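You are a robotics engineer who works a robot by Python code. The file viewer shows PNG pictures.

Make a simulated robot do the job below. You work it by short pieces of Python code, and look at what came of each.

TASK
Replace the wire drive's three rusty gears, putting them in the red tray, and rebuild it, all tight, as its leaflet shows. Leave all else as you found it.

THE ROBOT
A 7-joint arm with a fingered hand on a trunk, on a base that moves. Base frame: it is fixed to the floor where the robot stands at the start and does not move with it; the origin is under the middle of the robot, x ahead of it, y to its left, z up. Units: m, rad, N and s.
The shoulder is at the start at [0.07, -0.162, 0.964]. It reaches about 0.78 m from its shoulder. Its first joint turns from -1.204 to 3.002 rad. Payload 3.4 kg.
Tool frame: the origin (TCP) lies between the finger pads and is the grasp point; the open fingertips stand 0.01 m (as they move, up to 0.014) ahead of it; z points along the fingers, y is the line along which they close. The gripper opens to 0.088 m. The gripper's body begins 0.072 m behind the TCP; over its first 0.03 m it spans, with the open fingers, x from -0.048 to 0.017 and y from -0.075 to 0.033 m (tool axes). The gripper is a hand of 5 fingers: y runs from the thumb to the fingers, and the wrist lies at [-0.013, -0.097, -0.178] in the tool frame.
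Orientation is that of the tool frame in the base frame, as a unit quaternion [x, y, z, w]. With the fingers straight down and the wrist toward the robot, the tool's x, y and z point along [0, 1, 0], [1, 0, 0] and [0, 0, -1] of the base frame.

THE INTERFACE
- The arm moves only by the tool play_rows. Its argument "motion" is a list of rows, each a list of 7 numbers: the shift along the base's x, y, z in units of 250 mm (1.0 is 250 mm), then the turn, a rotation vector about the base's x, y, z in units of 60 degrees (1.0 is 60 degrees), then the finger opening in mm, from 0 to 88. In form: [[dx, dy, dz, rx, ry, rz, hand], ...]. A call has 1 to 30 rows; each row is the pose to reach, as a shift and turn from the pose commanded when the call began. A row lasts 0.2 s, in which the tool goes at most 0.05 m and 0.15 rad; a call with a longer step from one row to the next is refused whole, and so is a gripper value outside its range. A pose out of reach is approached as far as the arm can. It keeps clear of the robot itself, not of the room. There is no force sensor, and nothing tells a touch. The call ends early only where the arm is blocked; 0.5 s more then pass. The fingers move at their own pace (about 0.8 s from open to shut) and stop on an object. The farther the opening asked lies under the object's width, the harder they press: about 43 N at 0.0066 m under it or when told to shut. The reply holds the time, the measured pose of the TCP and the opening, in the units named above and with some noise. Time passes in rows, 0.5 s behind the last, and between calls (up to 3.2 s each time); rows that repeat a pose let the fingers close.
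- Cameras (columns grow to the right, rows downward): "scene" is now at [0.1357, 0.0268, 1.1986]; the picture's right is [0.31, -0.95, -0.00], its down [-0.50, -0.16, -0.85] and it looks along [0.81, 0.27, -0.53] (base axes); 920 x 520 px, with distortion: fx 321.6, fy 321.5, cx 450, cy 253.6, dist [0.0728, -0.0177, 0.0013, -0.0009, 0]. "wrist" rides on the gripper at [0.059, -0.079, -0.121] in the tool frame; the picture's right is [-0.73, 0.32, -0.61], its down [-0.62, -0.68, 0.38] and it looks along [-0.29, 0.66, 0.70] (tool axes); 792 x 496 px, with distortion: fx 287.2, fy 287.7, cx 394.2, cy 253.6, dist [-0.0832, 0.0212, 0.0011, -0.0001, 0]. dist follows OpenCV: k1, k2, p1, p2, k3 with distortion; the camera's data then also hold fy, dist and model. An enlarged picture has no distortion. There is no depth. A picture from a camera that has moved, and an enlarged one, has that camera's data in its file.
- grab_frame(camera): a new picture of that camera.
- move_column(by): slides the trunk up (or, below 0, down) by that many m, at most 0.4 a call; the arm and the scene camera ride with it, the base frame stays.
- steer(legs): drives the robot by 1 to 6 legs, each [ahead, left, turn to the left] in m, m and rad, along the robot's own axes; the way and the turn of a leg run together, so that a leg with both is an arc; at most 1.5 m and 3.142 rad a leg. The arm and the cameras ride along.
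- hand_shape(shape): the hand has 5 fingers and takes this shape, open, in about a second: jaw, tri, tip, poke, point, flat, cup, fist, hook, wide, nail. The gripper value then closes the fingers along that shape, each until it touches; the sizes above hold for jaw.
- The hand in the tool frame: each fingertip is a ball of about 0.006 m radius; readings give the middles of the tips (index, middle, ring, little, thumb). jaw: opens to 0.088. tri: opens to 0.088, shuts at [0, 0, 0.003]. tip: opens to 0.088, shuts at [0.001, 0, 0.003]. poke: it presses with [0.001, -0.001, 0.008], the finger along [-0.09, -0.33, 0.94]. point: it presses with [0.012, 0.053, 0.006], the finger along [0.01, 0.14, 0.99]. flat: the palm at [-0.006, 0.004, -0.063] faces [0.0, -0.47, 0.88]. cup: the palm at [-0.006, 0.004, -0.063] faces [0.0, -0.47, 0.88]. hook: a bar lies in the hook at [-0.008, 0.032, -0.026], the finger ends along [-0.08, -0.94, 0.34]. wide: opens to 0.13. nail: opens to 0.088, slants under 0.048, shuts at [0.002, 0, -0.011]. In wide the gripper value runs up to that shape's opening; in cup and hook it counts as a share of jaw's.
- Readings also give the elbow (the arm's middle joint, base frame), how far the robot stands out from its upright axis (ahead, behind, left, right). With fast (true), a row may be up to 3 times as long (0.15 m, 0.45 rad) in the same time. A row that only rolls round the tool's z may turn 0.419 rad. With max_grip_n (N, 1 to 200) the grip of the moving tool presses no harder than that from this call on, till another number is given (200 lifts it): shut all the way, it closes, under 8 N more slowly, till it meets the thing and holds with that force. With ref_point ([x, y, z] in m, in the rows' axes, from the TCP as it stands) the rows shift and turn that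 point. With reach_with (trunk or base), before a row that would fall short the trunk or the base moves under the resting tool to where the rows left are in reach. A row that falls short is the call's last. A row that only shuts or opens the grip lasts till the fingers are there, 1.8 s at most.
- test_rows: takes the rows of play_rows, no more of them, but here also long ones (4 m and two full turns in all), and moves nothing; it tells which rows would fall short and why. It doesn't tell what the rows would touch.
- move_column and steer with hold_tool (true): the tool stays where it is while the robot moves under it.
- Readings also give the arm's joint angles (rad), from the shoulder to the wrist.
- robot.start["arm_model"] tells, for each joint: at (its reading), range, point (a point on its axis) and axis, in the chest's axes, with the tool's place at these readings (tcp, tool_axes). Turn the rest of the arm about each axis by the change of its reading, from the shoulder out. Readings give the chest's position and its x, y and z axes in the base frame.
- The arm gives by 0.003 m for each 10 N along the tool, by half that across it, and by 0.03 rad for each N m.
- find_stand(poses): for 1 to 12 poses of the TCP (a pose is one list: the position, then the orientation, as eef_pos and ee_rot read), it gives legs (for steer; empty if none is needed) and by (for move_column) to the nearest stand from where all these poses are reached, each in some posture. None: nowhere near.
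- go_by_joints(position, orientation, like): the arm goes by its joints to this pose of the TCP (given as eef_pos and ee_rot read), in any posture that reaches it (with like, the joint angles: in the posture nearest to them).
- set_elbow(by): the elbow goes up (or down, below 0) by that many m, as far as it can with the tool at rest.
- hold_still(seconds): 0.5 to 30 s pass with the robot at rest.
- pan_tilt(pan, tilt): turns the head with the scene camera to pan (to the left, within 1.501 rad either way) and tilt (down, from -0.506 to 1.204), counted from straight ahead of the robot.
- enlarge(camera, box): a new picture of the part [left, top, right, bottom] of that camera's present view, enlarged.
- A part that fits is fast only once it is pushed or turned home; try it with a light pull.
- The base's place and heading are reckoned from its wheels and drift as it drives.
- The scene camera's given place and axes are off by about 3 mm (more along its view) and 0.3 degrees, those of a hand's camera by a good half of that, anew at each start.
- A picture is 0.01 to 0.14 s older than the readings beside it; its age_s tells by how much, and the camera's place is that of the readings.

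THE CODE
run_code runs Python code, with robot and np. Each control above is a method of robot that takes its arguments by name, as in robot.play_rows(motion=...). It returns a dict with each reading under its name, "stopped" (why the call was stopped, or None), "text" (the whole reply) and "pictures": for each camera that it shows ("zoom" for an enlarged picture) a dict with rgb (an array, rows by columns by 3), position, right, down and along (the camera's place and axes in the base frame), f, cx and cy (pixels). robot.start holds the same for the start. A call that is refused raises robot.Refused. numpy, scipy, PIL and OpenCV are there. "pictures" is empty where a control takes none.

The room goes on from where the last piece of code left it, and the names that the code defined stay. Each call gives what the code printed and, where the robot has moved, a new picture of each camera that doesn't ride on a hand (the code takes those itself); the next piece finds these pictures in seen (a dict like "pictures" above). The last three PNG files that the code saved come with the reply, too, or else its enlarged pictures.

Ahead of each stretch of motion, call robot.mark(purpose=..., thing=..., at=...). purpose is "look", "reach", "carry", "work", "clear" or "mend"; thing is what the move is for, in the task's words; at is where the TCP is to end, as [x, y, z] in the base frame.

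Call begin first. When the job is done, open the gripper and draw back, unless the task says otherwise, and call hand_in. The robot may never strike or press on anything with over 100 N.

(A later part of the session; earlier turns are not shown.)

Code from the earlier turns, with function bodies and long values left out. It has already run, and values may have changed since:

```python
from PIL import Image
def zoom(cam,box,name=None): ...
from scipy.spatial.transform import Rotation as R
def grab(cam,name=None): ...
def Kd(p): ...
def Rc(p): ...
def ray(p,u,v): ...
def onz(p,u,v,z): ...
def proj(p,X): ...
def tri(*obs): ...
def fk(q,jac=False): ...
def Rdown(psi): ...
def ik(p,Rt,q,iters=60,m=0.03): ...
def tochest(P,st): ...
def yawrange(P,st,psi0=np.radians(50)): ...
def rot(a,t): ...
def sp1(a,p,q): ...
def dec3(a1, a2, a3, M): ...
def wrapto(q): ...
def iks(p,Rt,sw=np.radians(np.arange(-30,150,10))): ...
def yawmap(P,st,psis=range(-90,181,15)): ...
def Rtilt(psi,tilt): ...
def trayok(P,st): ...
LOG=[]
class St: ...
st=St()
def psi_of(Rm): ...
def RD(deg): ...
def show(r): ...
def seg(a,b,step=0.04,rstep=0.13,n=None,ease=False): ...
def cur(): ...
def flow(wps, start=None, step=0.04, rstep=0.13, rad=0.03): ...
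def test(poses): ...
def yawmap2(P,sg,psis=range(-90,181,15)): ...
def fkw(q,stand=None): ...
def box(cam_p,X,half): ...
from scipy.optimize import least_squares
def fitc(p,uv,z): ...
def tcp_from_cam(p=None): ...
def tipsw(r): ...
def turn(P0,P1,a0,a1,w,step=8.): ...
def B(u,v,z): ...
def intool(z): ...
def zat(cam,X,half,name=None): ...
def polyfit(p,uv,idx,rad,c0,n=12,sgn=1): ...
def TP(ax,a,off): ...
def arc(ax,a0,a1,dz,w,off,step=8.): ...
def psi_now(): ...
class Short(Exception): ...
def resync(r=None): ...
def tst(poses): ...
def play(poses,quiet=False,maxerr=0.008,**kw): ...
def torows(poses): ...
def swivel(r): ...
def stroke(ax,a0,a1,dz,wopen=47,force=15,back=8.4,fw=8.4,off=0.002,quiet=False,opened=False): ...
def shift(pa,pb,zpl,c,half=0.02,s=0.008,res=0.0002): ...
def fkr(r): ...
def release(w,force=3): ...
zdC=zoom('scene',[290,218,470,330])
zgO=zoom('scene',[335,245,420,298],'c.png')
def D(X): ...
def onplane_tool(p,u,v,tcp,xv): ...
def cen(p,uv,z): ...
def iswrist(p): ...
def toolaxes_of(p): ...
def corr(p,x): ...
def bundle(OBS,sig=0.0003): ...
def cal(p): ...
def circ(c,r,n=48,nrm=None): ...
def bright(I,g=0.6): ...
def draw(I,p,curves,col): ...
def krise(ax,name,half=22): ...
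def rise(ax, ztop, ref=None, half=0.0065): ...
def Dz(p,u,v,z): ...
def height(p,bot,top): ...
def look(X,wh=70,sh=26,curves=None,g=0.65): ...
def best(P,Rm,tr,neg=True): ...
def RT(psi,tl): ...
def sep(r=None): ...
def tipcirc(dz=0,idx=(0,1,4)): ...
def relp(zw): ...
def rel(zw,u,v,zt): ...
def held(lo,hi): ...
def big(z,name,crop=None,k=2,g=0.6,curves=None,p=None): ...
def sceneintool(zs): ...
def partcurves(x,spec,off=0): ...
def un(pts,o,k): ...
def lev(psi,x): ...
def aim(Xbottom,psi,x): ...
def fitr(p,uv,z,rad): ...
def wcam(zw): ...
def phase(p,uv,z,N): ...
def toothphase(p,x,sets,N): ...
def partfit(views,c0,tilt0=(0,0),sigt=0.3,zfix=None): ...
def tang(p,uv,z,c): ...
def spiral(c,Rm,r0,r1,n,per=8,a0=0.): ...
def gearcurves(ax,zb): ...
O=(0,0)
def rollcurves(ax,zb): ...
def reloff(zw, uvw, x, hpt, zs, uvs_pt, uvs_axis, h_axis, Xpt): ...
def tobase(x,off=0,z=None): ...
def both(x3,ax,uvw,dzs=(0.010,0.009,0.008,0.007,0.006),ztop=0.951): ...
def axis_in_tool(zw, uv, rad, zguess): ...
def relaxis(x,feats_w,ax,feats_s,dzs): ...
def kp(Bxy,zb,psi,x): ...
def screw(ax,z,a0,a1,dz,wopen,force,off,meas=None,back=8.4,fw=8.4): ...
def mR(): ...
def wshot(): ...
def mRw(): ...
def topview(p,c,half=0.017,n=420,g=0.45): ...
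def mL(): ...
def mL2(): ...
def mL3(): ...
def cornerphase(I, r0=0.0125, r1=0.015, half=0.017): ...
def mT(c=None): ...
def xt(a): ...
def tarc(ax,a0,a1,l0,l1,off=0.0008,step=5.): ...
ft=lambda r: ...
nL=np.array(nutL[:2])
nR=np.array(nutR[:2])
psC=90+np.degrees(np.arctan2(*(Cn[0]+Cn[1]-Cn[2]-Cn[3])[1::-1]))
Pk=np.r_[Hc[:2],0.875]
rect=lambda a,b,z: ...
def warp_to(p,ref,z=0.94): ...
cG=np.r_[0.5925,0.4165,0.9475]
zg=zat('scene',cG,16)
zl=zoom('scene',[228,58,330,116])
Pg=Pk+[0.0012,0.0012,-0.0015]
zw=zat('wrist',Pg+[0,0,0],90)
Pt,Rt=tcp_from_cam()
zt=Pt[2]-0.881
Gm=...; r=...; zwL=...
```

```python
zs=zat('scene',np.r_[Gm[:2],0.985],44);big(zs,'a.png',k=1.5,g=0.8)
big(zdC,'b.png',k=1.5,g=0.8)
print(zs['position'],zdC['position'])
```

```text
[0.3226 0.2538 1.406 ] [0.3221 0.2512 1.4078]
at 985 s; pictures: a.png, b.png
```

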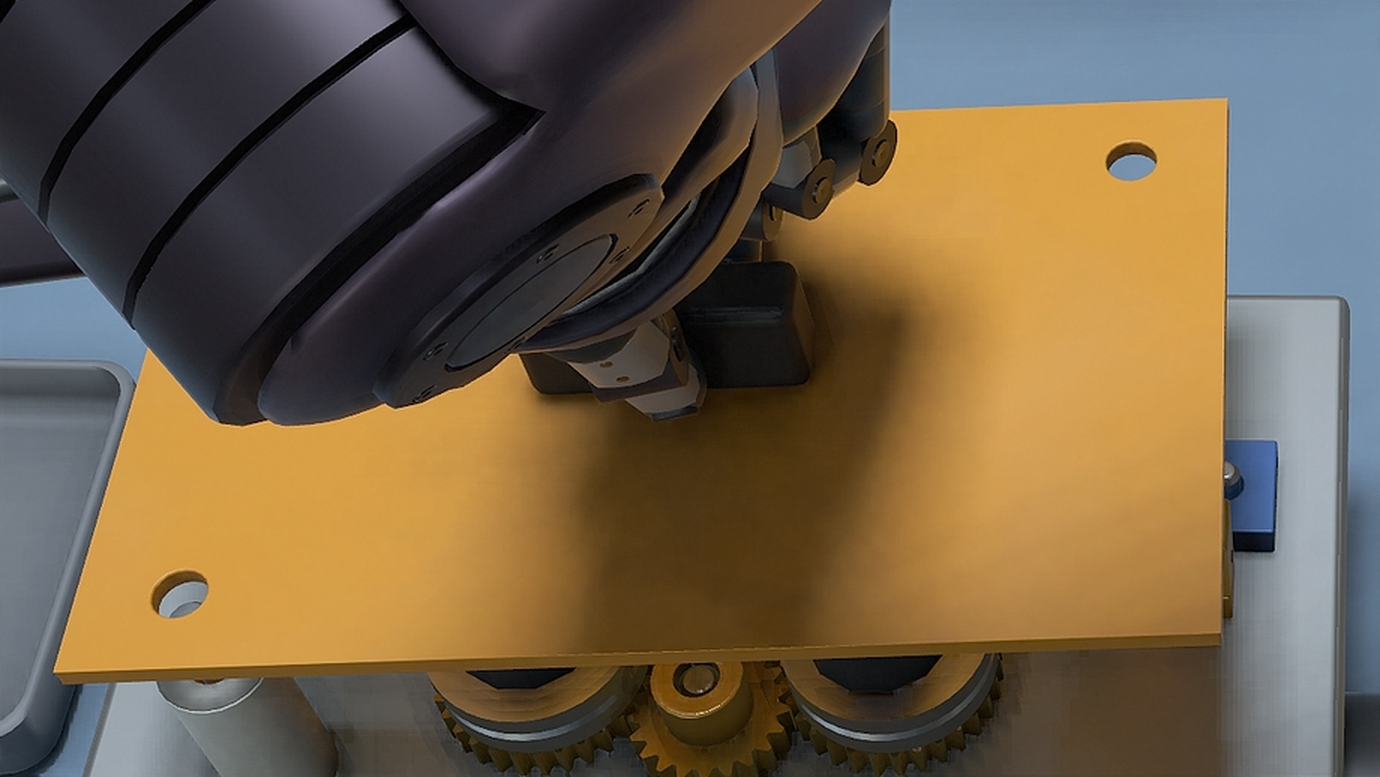

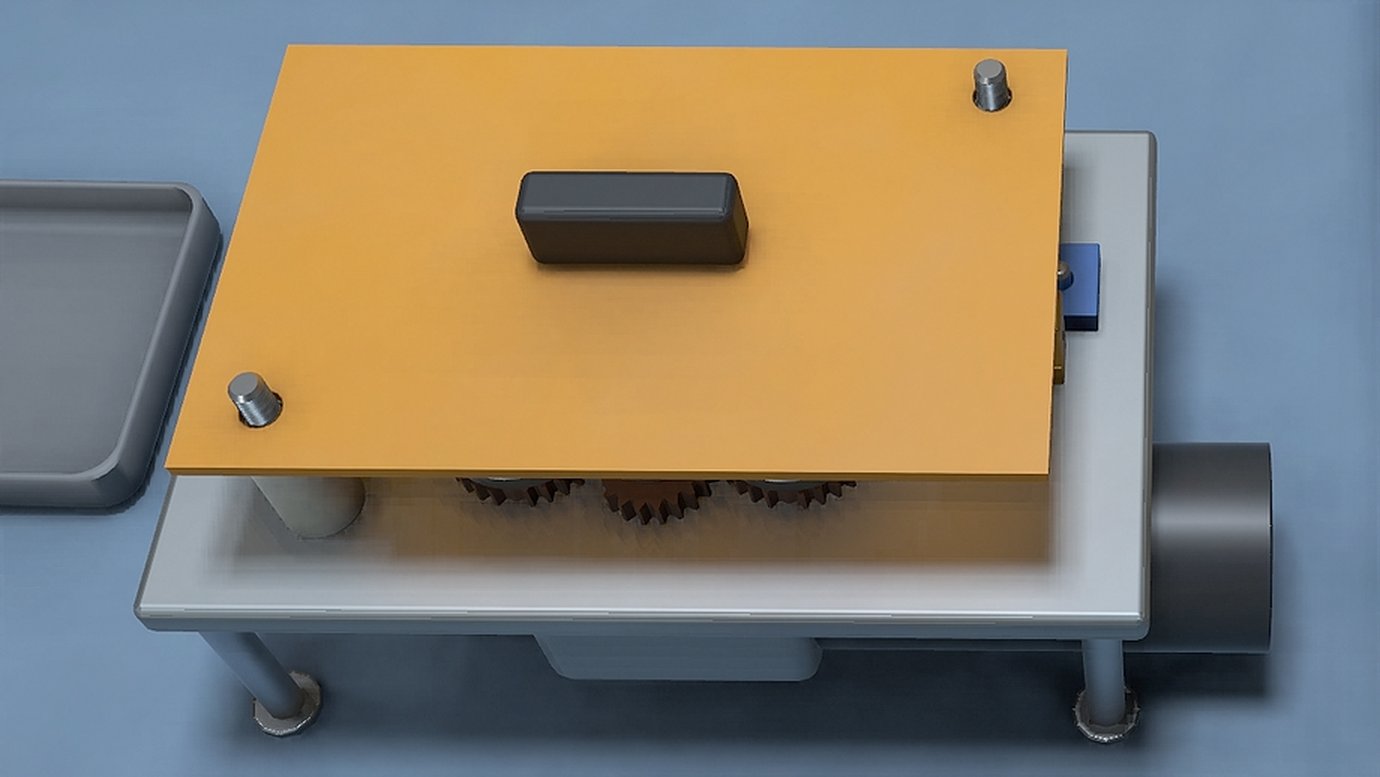

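```python
pr=cal(zdC);U=lambda p_,k: un([p_],O,k)[0]
ref={n_:onz(pr,*U(p_,1.5),0.968) for n_,p_ in dict(BL=(288,44),BR=(1067,49),FR=(1048,473),FL=(165,467),HR=(992,97),HL=(260,408)).items()}
C0=(ref['BL']+ref['BR']+ref['FR']+ref['FL'])/4
print({k:np.round(v,4) for k,v in ref.items()},C0,np.linalg.norm(ref['HR']-ref['HL']),np.linalg.norm(ref['FR']-ref['FL']),np.linalg.norm(ref['FR']-ref['BR']))
print('stud tops',onz(pr,*U((989,68),1.5),0.979),onz(pr,*U((246,383),1.5),0.979))
lv=[onz(pr,*U(p_,1.5),0.9295) for p_ in [(1100,244),(1098,318)]]
def coverfit(zs,k,pts,edges,lever,zw=None,wpts=None,wedges=None,stud=None,kw=1.4):
    pc=cal(zs);e=np.mean([onz(pc,*U(p_,k),0.9295)-l for p_,l in zip(lever,lv)],0);print('scene shift mm',np.round(e*1e3,2))
    pw=wcam(zw) if zw else None
    def T(x,X): return C0+x[:3]+R.from_rotvec(x[3:6]).as_matrix()@(X-C0)
    def edge(p,a,b,uv):
        A,B=proj(p,a),proj(p,b);t=(B-A)/np.linalg.norm(B-A);return (np.array(uv)-A)@[t[1],-t[0]]
    def res(x):
        o=[]
        for n_,p_ in pts.items(): o+=list(proj(pc,T(x,ref[n_])+e)-U(p_,k))
        for (a,b),p_ in edges: o.append(edge(pc,T(x,ref[a])+e,T(x,ref[b])+e,U(p_,k)))
        if zw:
            w=x[6:9]
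            for n_,p_ in wpts.items(): o+=list((proj(pw,T(x,ref[n_])+w)-U(p_,kw))*0.5)
            for (a,b),p_ in wedges: o.append(0.3*edge(pw,T(x,ref[a])+w,T(x,ref[a]*0.7+0.3*ref[b])+w,U(p_,kw)))
            o+=list((proj(pw,np.r_[ref['HL'][:2],0.979]+w)-U(stud,kw))*0.5)
        return np.r_[o,x[6:9]/0.003]
    s=least_squares(res,np.r_[0,0,0.02,0,0,0,0,0,0],x_scale=[1e-3]*3+[.01]*3+[1e-3]*3);x=s.x
    print('shift mm',np.round(x[:3]*1e3,2),'rot deg',np.round(np.degrees(x[3:6]),2),'w',np.round(x[6:]*1e3,1),'rms',round(float(np.sqrt(np.mean(s.fun**2))),2))
    print('HL',np.round((T(x,ref['HL'])-ref['HL'])*1e3,2),'HR',np.round((T(x,ref['HR'])-ref['HR'])*1e3,2));return x
pts=dict(BR=(1227,98),FR=(1221,633),FL=(55,672),HR=(1131,161),HL=(179,594));ed=[(('BR','BL'),(897,110)),(('FL','BL'),(148,350))];lever=[(1277,441),(1274,533)]
xa=coverfit(zs,1.5,pts,ed,lever)
xc=coverfit(zs,1.5,pts,ed,lever,zwL,dict(HL=(631,367),FL=(185,396)),[(('FL','BL'),(682,0)),(('FL','FR'),(763,697))],(610,376))
```

```text
{'BL': array([0.6421, 0.5222, 0.968 ]), 'BR': array([0.6685, 0.3274, 0.968 ]), 'FR': array([0.5491, 0.3112, 0.968 ]), 'FL': array([0.5225, 0.5055, 0.968 ]), 'HR': array([0.6508, 0.3432, 0.968 ]), 'HL': array([0.54  , 0.4902, 0.968 ])} [0.5955 0.4166 0.968 ] 0.18406788751590938 0.196134194010781 0.12047541593410978
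stud tops [0.6512 0.3433 0.979 ] [0.5401 0.4896 0.979 ]
scene shift mm [0.04 0.17 0.  ]
shift mm [ 1.42 -0.7  21.73] rot deg [-2.21  1.36  1.58] w [0. 0. 0.] rms 0.28
HL [-0.61 -2.29 20.27] HR [ 3.44  0.88 23.19]
scene shift mm [0.04 0.17 0.  ]
shift mm [ 1.53 -0.57 21.58] rot deg [-2.23  1.33  1.53] w [-0.3 -0.8  1.7] rms 0.51
HL [-0.44 -2.12 20.06] HR [ 3.49  0.96 23.1 ]
at 985 s; pictures: none, as the robot has not moved
```

```python
def covercorr(x,ztarget):
    Ri=R.from_rotvec(x[3:6]).as_matrix().T;Cc=C0+x[:3];Ct=C0+[0,0,ztarget]
    Pm=tcp_from_cam()[0]*0.5+0.5*np.array(st.last['eef_pos'])
    return st.P+(Ct+Ri@(Pm-Cc)-Pm),Ri@st.R
Pn,Rn=covercorr(xc,0.0175);print(st.P,Pn)
r=play(seg(cur(),(Pn,Rn,0),n=3))
zs=zat('scene',np.r_[Gm[:2],0.985],44);big(zs,'b.png',k=1.5,g=0.8)
zwL=zat('wrist',np.r_[nL,0.985],60);big(zwL,'a.png',k=1.4,g=0.7)
```

```text
[0.596  0.4178 1.005 ] [0.5941 0.4177 1.001 ]
t 985.8 pos [0.5953 0.4175 1.0025] err mm [ 1.2 -0.2  1.5] rot err deg [ 0.12  0.37 -0.33] psi 6.3 w 0.0078 stopped None
   q [2.054, 0.101, -2.157, 2.122, 1.162, -1.297, 2.393] chest [0.2076, 0.2233, 1.2052]
at 986 s; pictures: scene, b.png, a.png
```

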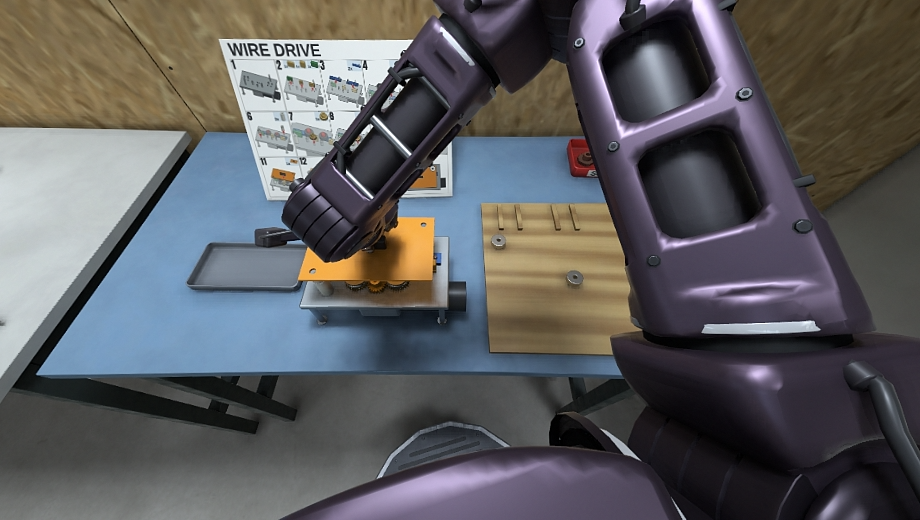

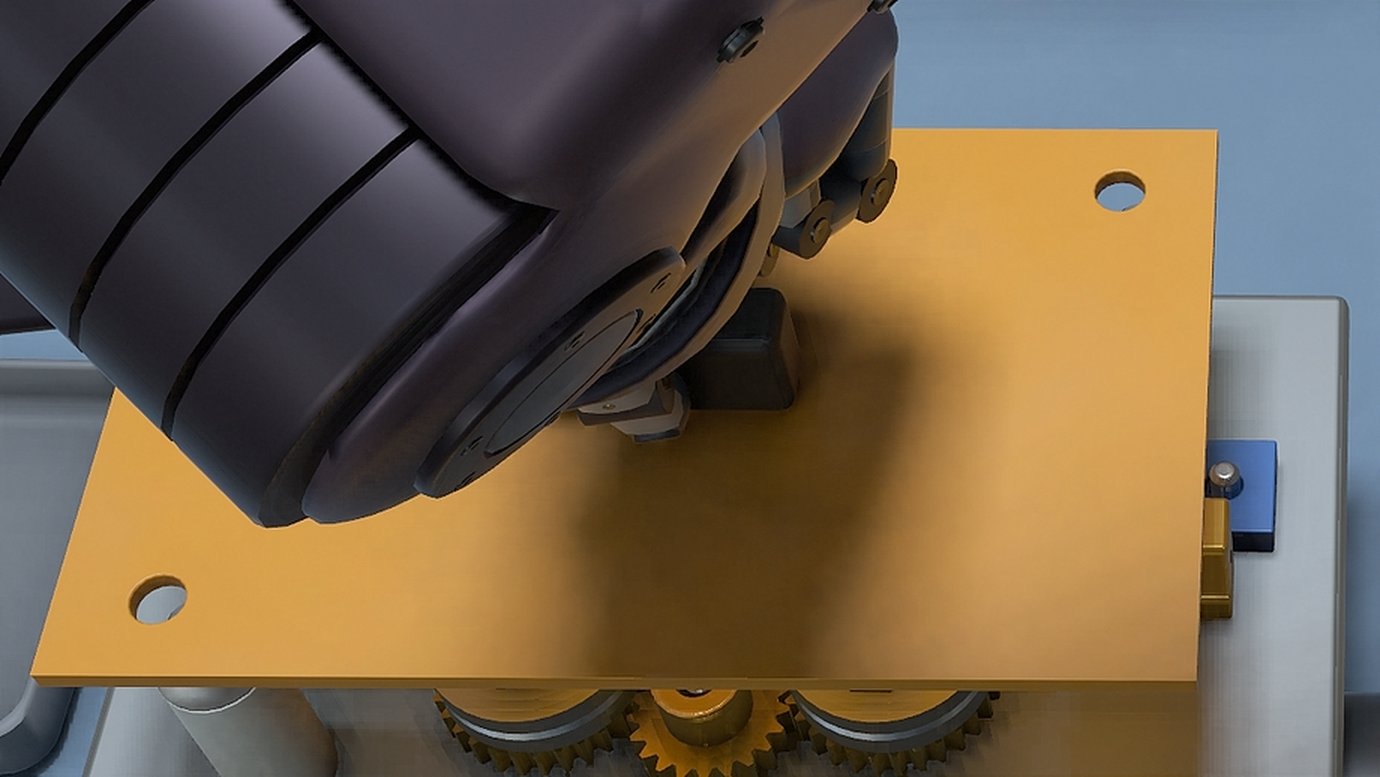

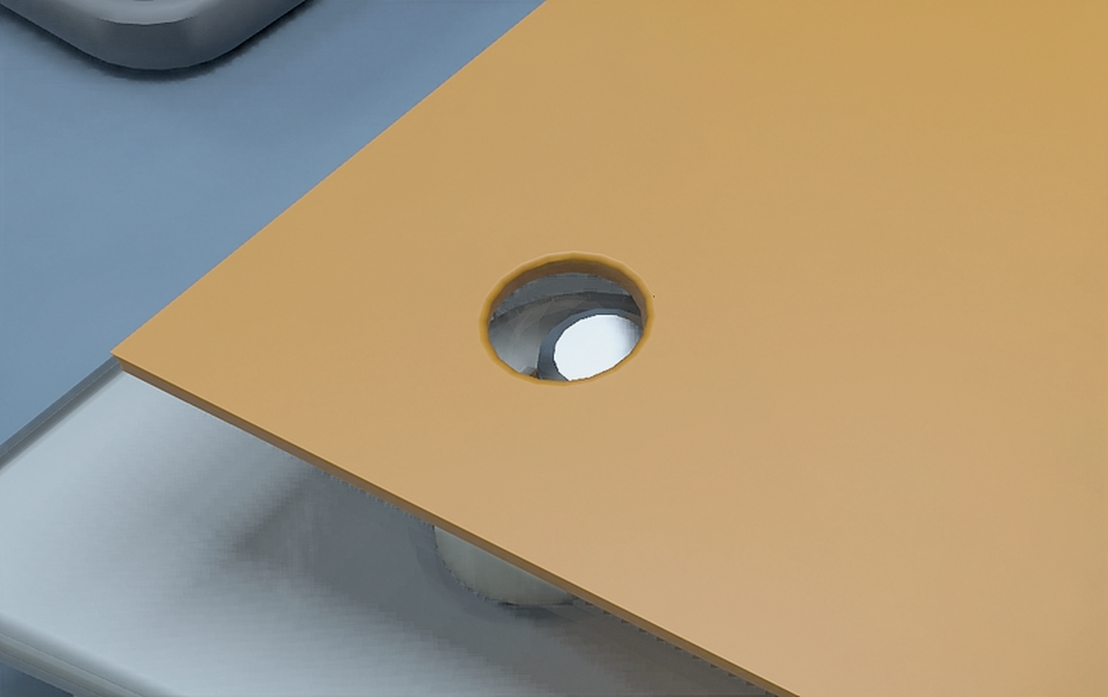

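```python
pts=dict(BR=(1218,130),FR=(1197,681),FL=(30,677),HR=(1120,190),HL=(157,599));ed=[(('BR','BL'),(893,128)),(('FL','BL'),(115,388))]
xa=coverfit(zs,1.5,pts,ed,lever)
xc=coverfit(zs,1.5,pts,ed,lever,zwL,dict(HL=(567,319),FL=(111,353)),[(('FL','BL'),(546,0)),(('FL','FR'),(801,697))],(601,350))
print(onz(pr,*U((246,383),1.5),0.979)-ref['HL'],onz(pr,*U((989,68),1.5),0.979)-ref['HR'])
big(zdC,'a.png',crop=(140,235,210,300),k=8,g=0.8,curves=[circ(ref['HL'],0.0048)],p=pr);big(zdC,'b.png',crop=(630,25,700,90),k=8,g=0.8,curves=[circ(ref['HR'],0.0048)],p=pr)
```

```text
scene shift mm [-0.04  0.12  0.  ]
shift mm [-1.37  2.01 19.36] rot deg [ 0.3  -0.33  0.41] w [0. 0. 0.] rms 0.36
HL [-1.9   1.61 19.42] HR [-0.85  2.4  19.31]
scene shift mm [-0.04  0.12  0.  ]
shift mm [-1.15  2.16 19.09] rot deg [ 0.3  -0.38  0.37] w [0.9 1.2 0.6] rms 0.56
HL [-1.62  1.8  19.11] HR [-0.68  2.51 19.07]
[ 0.0001 -0.0006  0.011 ] [0.0004 0.0001 0.011 ]
at 986 s; pictures: a.png, b.png
```

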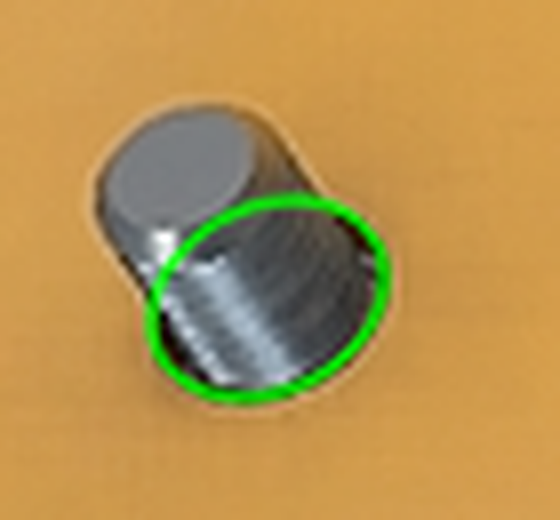

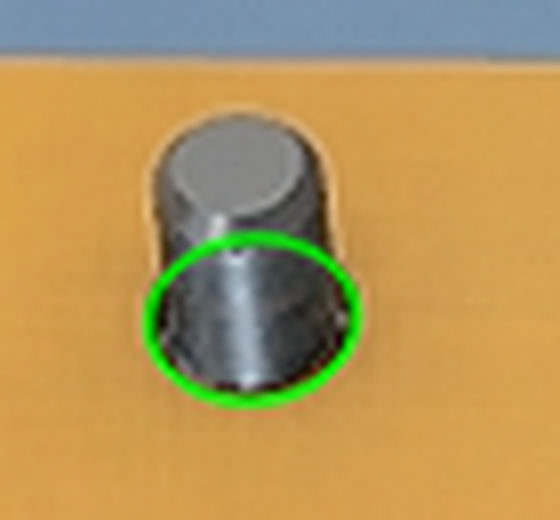

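```python
xh=xc.copy();xh[:2]*=0.85;xh[3:6]*=0.8
Pn,Rn=covercorr(xh,0.0165);print(st.P,Pn)
r=play([((st.P+Pn)/2,Rn,0),(Pn,Rn,0),(Pn+[0,0,-0.0015],Rn,0),(Pn+[0,0,-0.003],Rn,0)])
zs=zat('scene',np.r_[Gm[:2],0.985],44);big(zs,'b.png',k=1.5,g=0.8)
zwL=zat('wrist',np.r_[nL,0.982],60);big(zwL,'a.png',k=1.4,g=0.7)
```

```text
[0.5941 0.4177 1.001 ] [0.5952 0.4159 0.9984]
t 986.7 pos [0.5965 0.4161 0.9973] err mm [1.3 0.2 1.9] rot err deg [0.04 0.04 0.04] psi 6.4 w 0.0078 stopped None
   q [2.042, 0.105, -2.166, 2.126, 1.147, -1.297, 2.402] chest [0.2077, 0.2234, 1.2052]
at 987 s; pictures: scene, b.png, a.png
```

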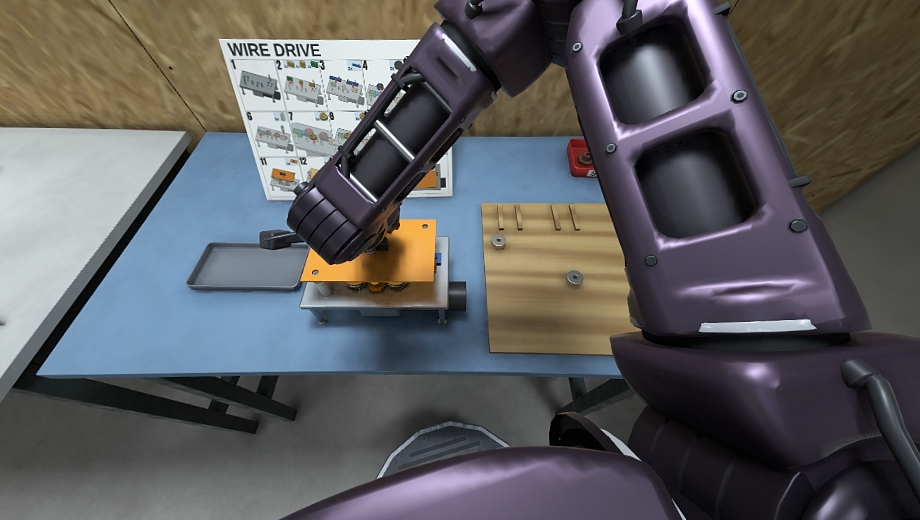

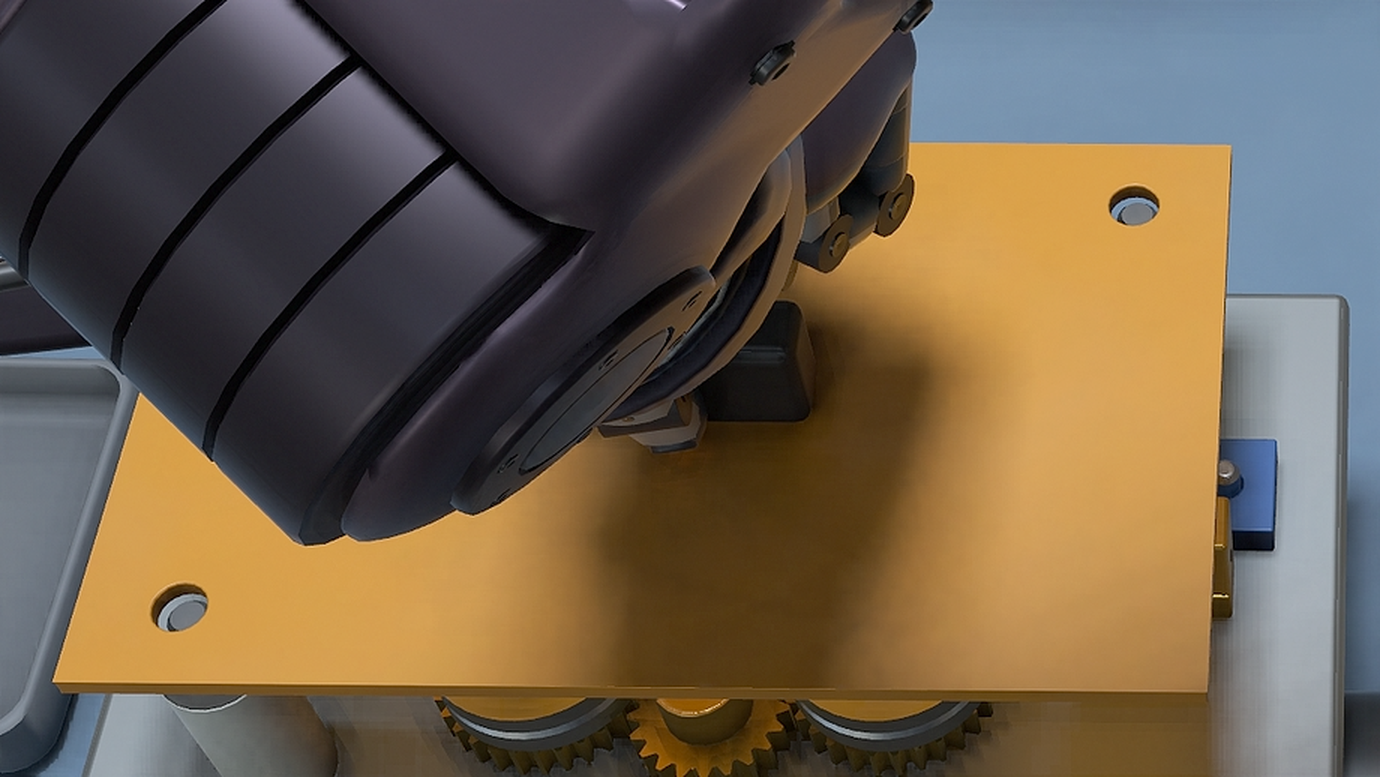

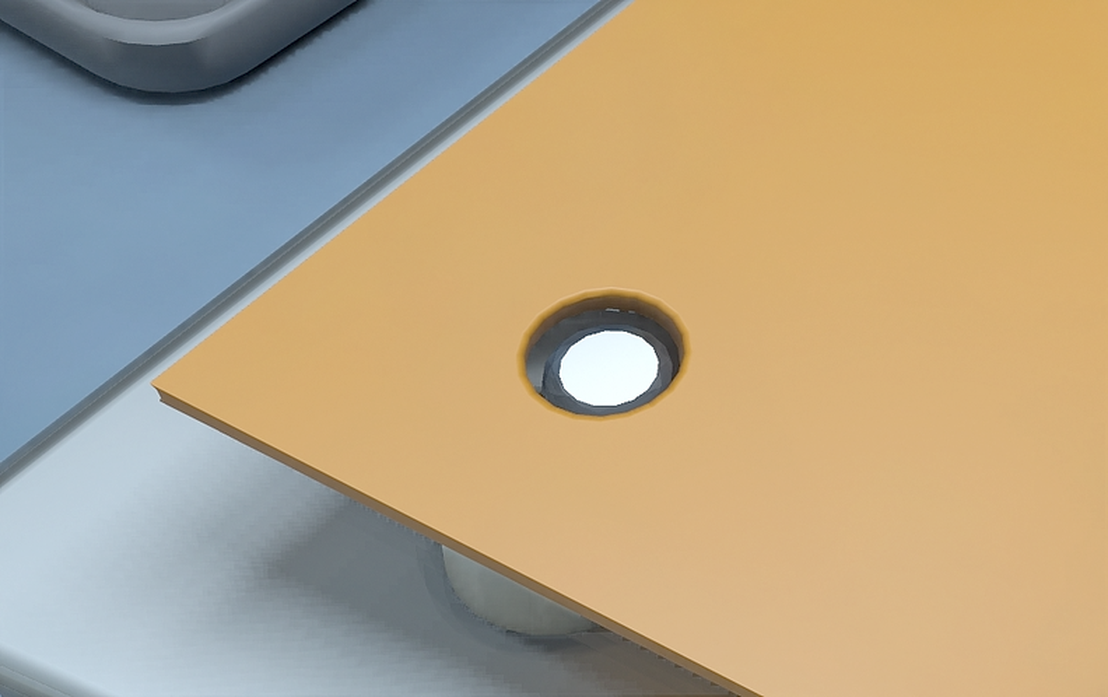

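```python
P1=st.P.copy();P1[2]=0.9875
r=play(seg(cur(),(P1,Rn,0),n=4))
if r['eef_pos'][2]-P1[2]<0.0035:
    P2=P1.copy();P2[2]=0.9790;r=play(seg(cur(),(P2,Rn,0),n=4))
zs=zat('scene',np.r_[Gm[:2],0.975],44);big(zs,'b.png',k=1.5,g=0.8,curves=[np.array([ref[k] for k in('BL','BR','FR','FL','BL')])],p=cal(zs))
zwL=zat('wrist',np.r_[nL,0.972],60);big(zwL,'a.png',k=1.4,g=0.7)
```

```text
t 987.9 pos [0.5965 0.4168 0.9891] err mm [1.3 0.9 1.6] rot err deg [ 0.2   0.05 -0.04] psi 6.3 w 0.008 stopped None
   q [2.021, 0.098, -2.178, 2.121, 1.124, -1.299, 2.416] chest [0.2078, 0.2233, 1.2052]
t 989.0 pos [0.5955 0.416  0.9827] err mm [0.3 0.1 3.7] rot err deg [ 0.37 -0.1   0.04] psi 6.4 w 0.0077 stopped None
   q [2.004, 0.091, -2.187, 2.115, 1.103, -1.302, 2.426] chest [0.2075, 0.2227, 1.2053]
at 989 s; pictures: scene, b.png, a.png
```

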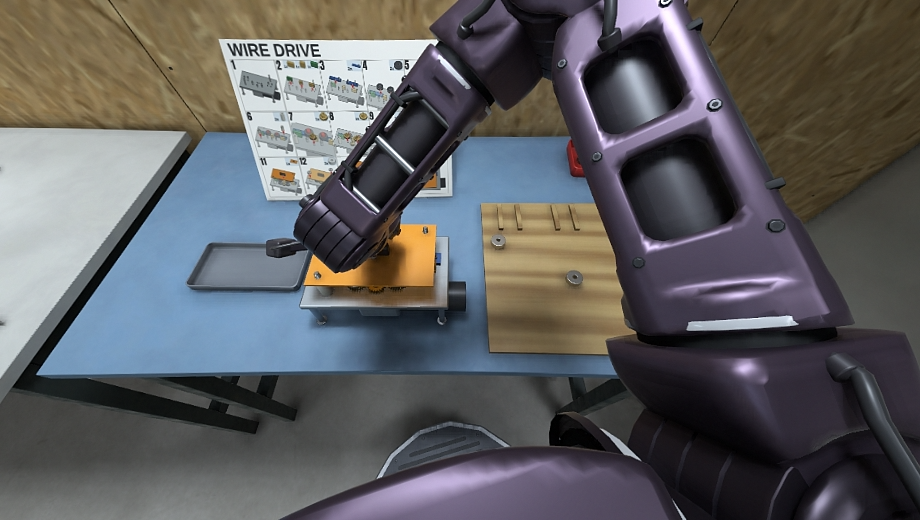

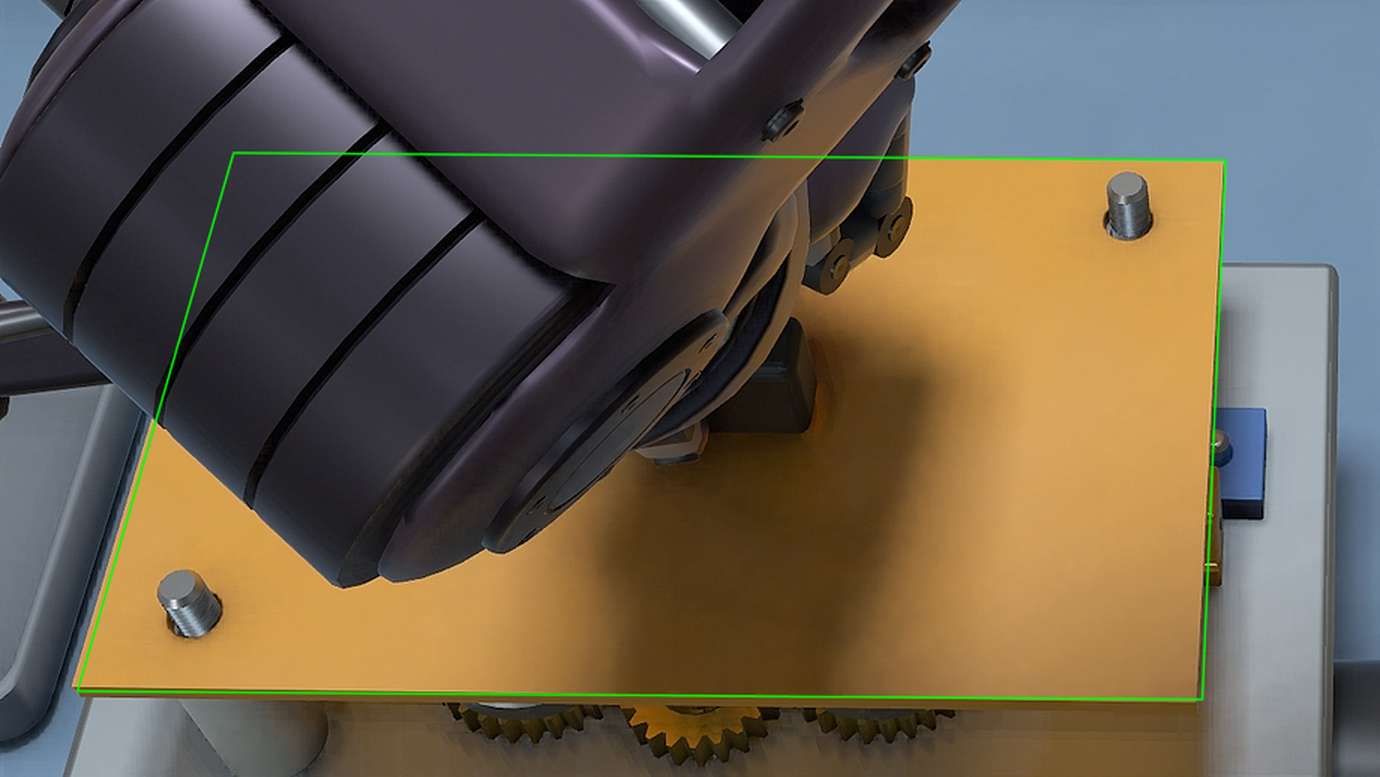

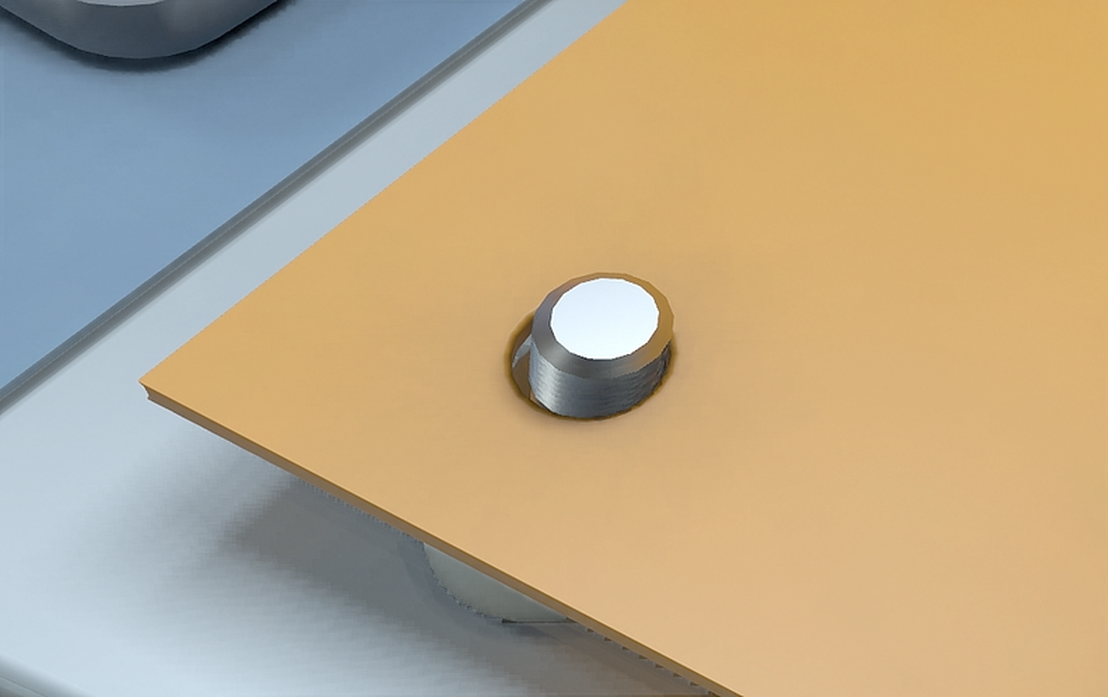

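```python
robot.mark(purpose='work',thing='press the cover home',at=list(Gm))
r=play([(P2+[0,-0.0003,-0.0012],Rn,0),(P2+[0,-0.0005,-0.0022],Rn,0)])
robot.mark(purpose='clear',thing='cover',at=[Gm[0],Gm[1],1.03])
pa=P2+[0,-0.0003,0.0015]
play([(pa,Rn,0)],quiet=True,max_grip_n=3);play([(pa,Rn,28)],quiet=True)
zs=zat('scene',np.r_[Gm[:2],0.975],44);big(zs,'b.png',k=1.5,g=0.8,curves=[np.array([ref[k] for k in('BL','BR','FR','FL','BL')])],p=cal(zs))
zn=zat('scene',[0.69,0.14,0.87],42);big(zn,'a.png',k=1.5,g=0.8)
for i,(P_,R_,w_,rd) in enumerate(LOG[:63]):
    if i>13: print(i,rd['time'],np.round(P_,4),'psi %.0f'%psi_of(R_),w_,np.round((np.array(rd['eef_pos'])-P_)*1e3,1),rd['width'],round(rd['chest position'][2],3),np.round(rd['joint angles'],2))
```

```text
t 989.6 pos [0.5946 0.415  0.9811] err mm [-0.6 -0.4  4.3] rot err deg [ 0.46 -0.18 -0.05] psi 6.3 w 0.0087 stopped None
   q [2.002, 0.094, -2.189, 2.119, 1.098, -1.302, 2.429] chest [0.2052, 0.2238, 1.2059]
14 79.8 [0.6523 0.3432 0.9852] psi -20 0 [-0.3  0.1  0.4] 0.0196 1.213 [ 2.03  0.21 -2.3   2.04  1.31 -1.34  2.55]
15 85.0 [0.6523 0.3432 0.9887] psi 160 0 [-1.   2.2 -2.1] 0.0178 1.217 [ 1.58  0.54 -1.76  1.41  2.27 -1.39 -1.65]
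16 90.3 [0.6523 0.3432 0.9858] psi -20 0 [ 1.2  1.1 -0.4] 0.0234 1.212 [ 2.05  0.19 -2.32  2.04  1.32 -1.32  2.56]
17 95.5 [0.6523 0.3432 0.9893] psi 160 0 [-0.9 -0.4 -2.4] 0.0194 1.211 [ 1.65  0.53 -1.87  1.42  2.35 -1.35 -1.69]
18 101.2 [0.6523 0.3432 0.9864] psi -20 0 [0.3 0.  0.2] 0.0209 1.214 [ 2.05  0.2  -2.32  2.04  1.32 -1.32  2.56]
19 106.2 [0.6523 0.3432 0.9899] psi 160 0 [-3.1  2.6  0.6] 0.0192 1.217 [ 1.57  0.54 -1.73  1.41  2.25 -1.41 -1.64]
20 109.4 [0.725  0.2082 0.8825] psi 90 0.0 [ 0.8  0.2 -1. ] 0.0181 1.213 [ 1.48  1.06 -1.98  1.64  2.09 -0.6  -0.98]
21 110.6 [0.725  0.2082 0.8675] psi 90 0.0 [0.7 0.2 3.3] 0.0203 1.214 [ 1.43  1.04 -1.97  1.61  2.1  -0.58 -1.01]
22 112.5 [0.725  0.2082 0.8675] psi 90 46 [0.9 1.2 1.3] 0.042 1.214 [ 1.43  1.04 -1.97  1.61  2.1  -0.58 -1.01]
23 116.2 [0.5407 0.4913 1.0093] psi 18 47.0 [1.5 0.5 1. ] 0.0471 1.218 [ 1.91 -0.06 -1.97  1.95  1.16 -1.4   2.18]
24 117.3 [0.5432 0.4906 0.9825] psi 3 44.0 [ 0.4 -0.1 -1.5] 0.0446 1.22 [ 1.9  -0.18 -2.07  1.84  1.28 -1.41  2.42]
25 119.6 [0.5432 0.4906 0.9825] psi 3 0 [ 0.3  2.2 -0.6] 0.0158 1.22 [ 1.9  -0.18 -2.07  1.84  1.28 -1.42  2.42]
26 124.7 [0.5392 0.4904 0.9833] psi -177 0 [-2.6  1.9 -0.3] 0.0152 1.219 [ 1.59 -0.02 -1.83  1.16  2.35 -1.42 -1.77]
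27 128.2 [0.5423 0.492  0.9831] psi 10 0 [-4.  -0.4 -0.3] 0.0473 1.216 [ 2.23 -0.13 -2.56  1.96  2.87  0.19 -0.46]
28 131.6 [0.5383 0.4919 0.9841] psi 175 0 [-1.6  0.   0.1] 0.0179 1.217 [ 1.84 -0.25 -2.33  1.06  2.86 -1.41 -2.24]
29 134.7 [0.5423 0.492  0.9836] psi 10 0 [-9.2 -0.6  2. ] 0.0469 1.218 [ 2.25 -0.16 -2.56  1.98  2.86  0.21 -0.43]
30 138.1 [0.5383 0.4919 0.9846] psi 175 0 [-4.5 -2.5  2.4] 0.0172 1.216 [ 1.86 -0.26 -2.34  1.07  2.88 -1.41 -2.26]
31 141.5 [0.5423 0.492  0.9842] psi 10 0 [-11.7  -0.4   4.2] 0.046 1.217 [ 2.26 -0.17 -2.56  1.98  2.86  0.2  -0.39]
32 144.9 [0.5383 0.4919 0.9852] psi 175 0 [-9.3 -5.3  2.5] 0.0115 1.215 [ 1.87 -0.26 -2.33  1.09  2.86 -1.42 -2.25]
33 148.3 [0.5423 0.492  0.9848] psi 10 0 [-17.8   1.8   5.1] 0.0467 1.216 [ 2.29 -0.2  -2.56  2.    2.86  0.22 -0.33]
34 152.0 [0.5383 0.4919 0.9858] psi 175 0 [-18.3   0.1   5.3] 0.0022 1.219 [ 1.87 -0.28 -2.32  1.09  2.85 -1.42 -2.26]
35 155.7 [0.5423 0.492  0.9854] psi 10 0 [-22.9   2.4   5.4] 0.0458 1.217 [ 2.31 -0.24 -2.56  2.    2.86  0.22 -0.28]
36 159.4 [0.5383 0.4919 0.9864] psi 175 0 [-22.3   3.1   4.9] 0.0 1.218 [ 1.88 -0.3  -2.33  1.1   2.85 -1.41 -2.26]
37 162.6 [0.5423 0.492  0.9859] psi 10 0 [-27.2   3.3   6. ] 0.046 1.217 [ 2.34 -0.26 -2.56  2.02  2.86  0.23 -0.23]
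38 166.2 [0.5383 0.4919 0.9869] psi 175 0 [-27.5   2.6   5.6] 0.0 1.218 [ 1.9  -0.31 -2.33  1.12  2.86 -1.41 -2.29]
39 169.5 [0.5423 0.492  0.9865] psi 10 0 [-33.5   3.3   7. ] 0.0469 1.217 [ 2.36 -0.29 -2.56  2.02  2.85  0.24 -0.18]
40 173.3 [0.5383 0.4919 0.99  ] psi 175 0 [-31.7   1.7   5.3] 0.0 1.217 [ 1.92 -0.33 -2.33  1.13  2.86 -1.42 -2.32]
41 175.5 [0.5403 0.4917 1.0085] psi 150 47.0 [-0.6  0.   1. ] 0.0455 1.218 [ 1.8   0.13 -2.01  1.47  2.53 -0.92 -1.32]
42 181.8 [0.5422 0.4922 0.9835] psi 15 0 [1.9 1.1 0.6] 0.0179 1.216 [ 1.85 -0.09 -2.01  1.91  1.13 -1.41  2.24]
43 186.1 [0.5383 0.492  0.9845] psi 170 0 [-4.1 -0.3 -0.7] 0.0155 1.214 [ 1.56  0.06 -1.74  1.28  2.26 -1.31 -1.5 ]
44 193.1 [0.5422 0.4922 0.984 ] psi 15 0 [-0.   1.6 -0.6] 0.0209 1.216 [ 1.85 -0.09 -2.01  1.92  1.13 -1.4   2.25]
45 197.4 [0.5383 0.492  0.985 ] psi 170 0 [-2.  -2.  -0.5] 0.0174 1.22 [ 1.53  0.07 -1.73  1.27  2.24 -1.31 -1.5 ]
46 204.1 [0.5406 0.4918 0.9837] psi 15 0 [-0.6  2.7 -0.5] 0.0218 1.218 [ 1.84 -0.1  -2.01  1.91  1.12 -1.41  2.26]
47 208.5 [0.54   0.4918 0.9852] psi 170 0 [-1.5 -3.5 -1.1] 0.0197 1.213 [ 1.56  0.07 -1.74  1.28  2.26 -1.31 -1.5 ]
48 215.2 [0.5406 0.4918 0.9842] psi 15 0 [-1.2  1.8 -1.3] 0.0222 1.217 [ 1.85 -0.1  -2.01  1.92  1.13 -1.41  2.26]
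49 219.6 [0.54   0.4918 0.9857] psi 170 0 [-0.1 -3.7 -0.4] 0.0193 1.211 [ 1.57  0.06 -1.74  1.27  2.27 -1.32 -1.51]
50 226.3 [0.5406 0.4918 0.9847] psi 15 0 [-1.   3.1 -0.4] 0.023 1.214 [ 1.86 -0.1  -2.    1.91  1.15 -1.41  2.24]
51 230.7 [0.54   0.4918 0.9862] psi 170 0 [-0.4 -3.8 -1.1] 0.0189 1.213 [ 1.57  0.07 -1.74  1.28  2.27 -1.31 -1.5 ]
52 237.4 [0.5413 0.492  0.9855] psi 15 0 [-2.2  1.1  0.4] 0.0236 1.213 [ 1.87 -0.1  -2.    1.92  1.16 -1.41  2.25]
53 241.8 [0.5393 0.4919 0.987 ] psi 170 0 [ 0.6 -3.8  0.1] 0.0202 1.208 [ 1.58  0.07 -1.75  1.28  2.28 -1.32 -1.5 ]
54 248.5 [0.5413 0.492  0.986 ] psi 15 0 [ 0.   2.7 -0.8] 0.0237 1.208 [ 1.88 -0.1  -2.    1.92  1.16 -1.41  2.24]
55 252.8 [0.5393 0.4919 0.9895] psi 170 0 [-0.6 -2.4 -2.1] 0.0191 1.209 [ 1.58  0.07 -1.75  1.28  2.28 -1.32 -1.5 ]
56 259.6 [0.5413 0.492  0.9865] psi 15 0 [-0.4  1.6 -1.1] 0.0235 1.207 [ 1.88 -0.09 -1.99  1.92  1.17 -1.41  2.24]
57 263.8 [0.5393 0.4919 0.99  ] psi 170 0 [-0.3 -0.1 -1.5] 0.0185 1.21 [ 1.58  0.07 -1.74  1.28  2.28 -1.31 -1.5 ]
58 270.6 [0.5413 0.492  0.9871] psi 15 0 [-1.3  1.7  1.2] 0.0218 1.206 [ 1.89 -0.1  -1.99  1.92  1.18 -1.41  2.24]
59 274.9 [0.5393 0.4919 0.9906] psi 170 0 [-1.3 -2.8 -1.6] 0.0185 1.208 [ 1.58  0.07 -1.75  1.28  2.28 -1.32 -1.5 ]
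60 282.4 [0.5413 0.492  0.9875] psi 15 0 [-1.3  3.  -0.6] 0.0204 1.208 [ 1.88 -0.09 -1.99  1.92  1.16 -1.41  2.24]
61 286.7 [0.5393 0.4919 0.9915] psi 170 0 [-0.1 -2.9  1.5] 0.0187 1.21 [ 1.58  0.07 -1.73  1.27  2.28 -1.33 -1.5 ]
62 288.4 [0.5393 0.4919 1.0215] psi 165 0.0 [-0.9  0.7 -1.8] 0.0187 1.204 [ 1.66  0.1  -1.73  1.34  2.34 -1.28 -1.39]
at 992 s; pictures: scene, b.png, a.png
```

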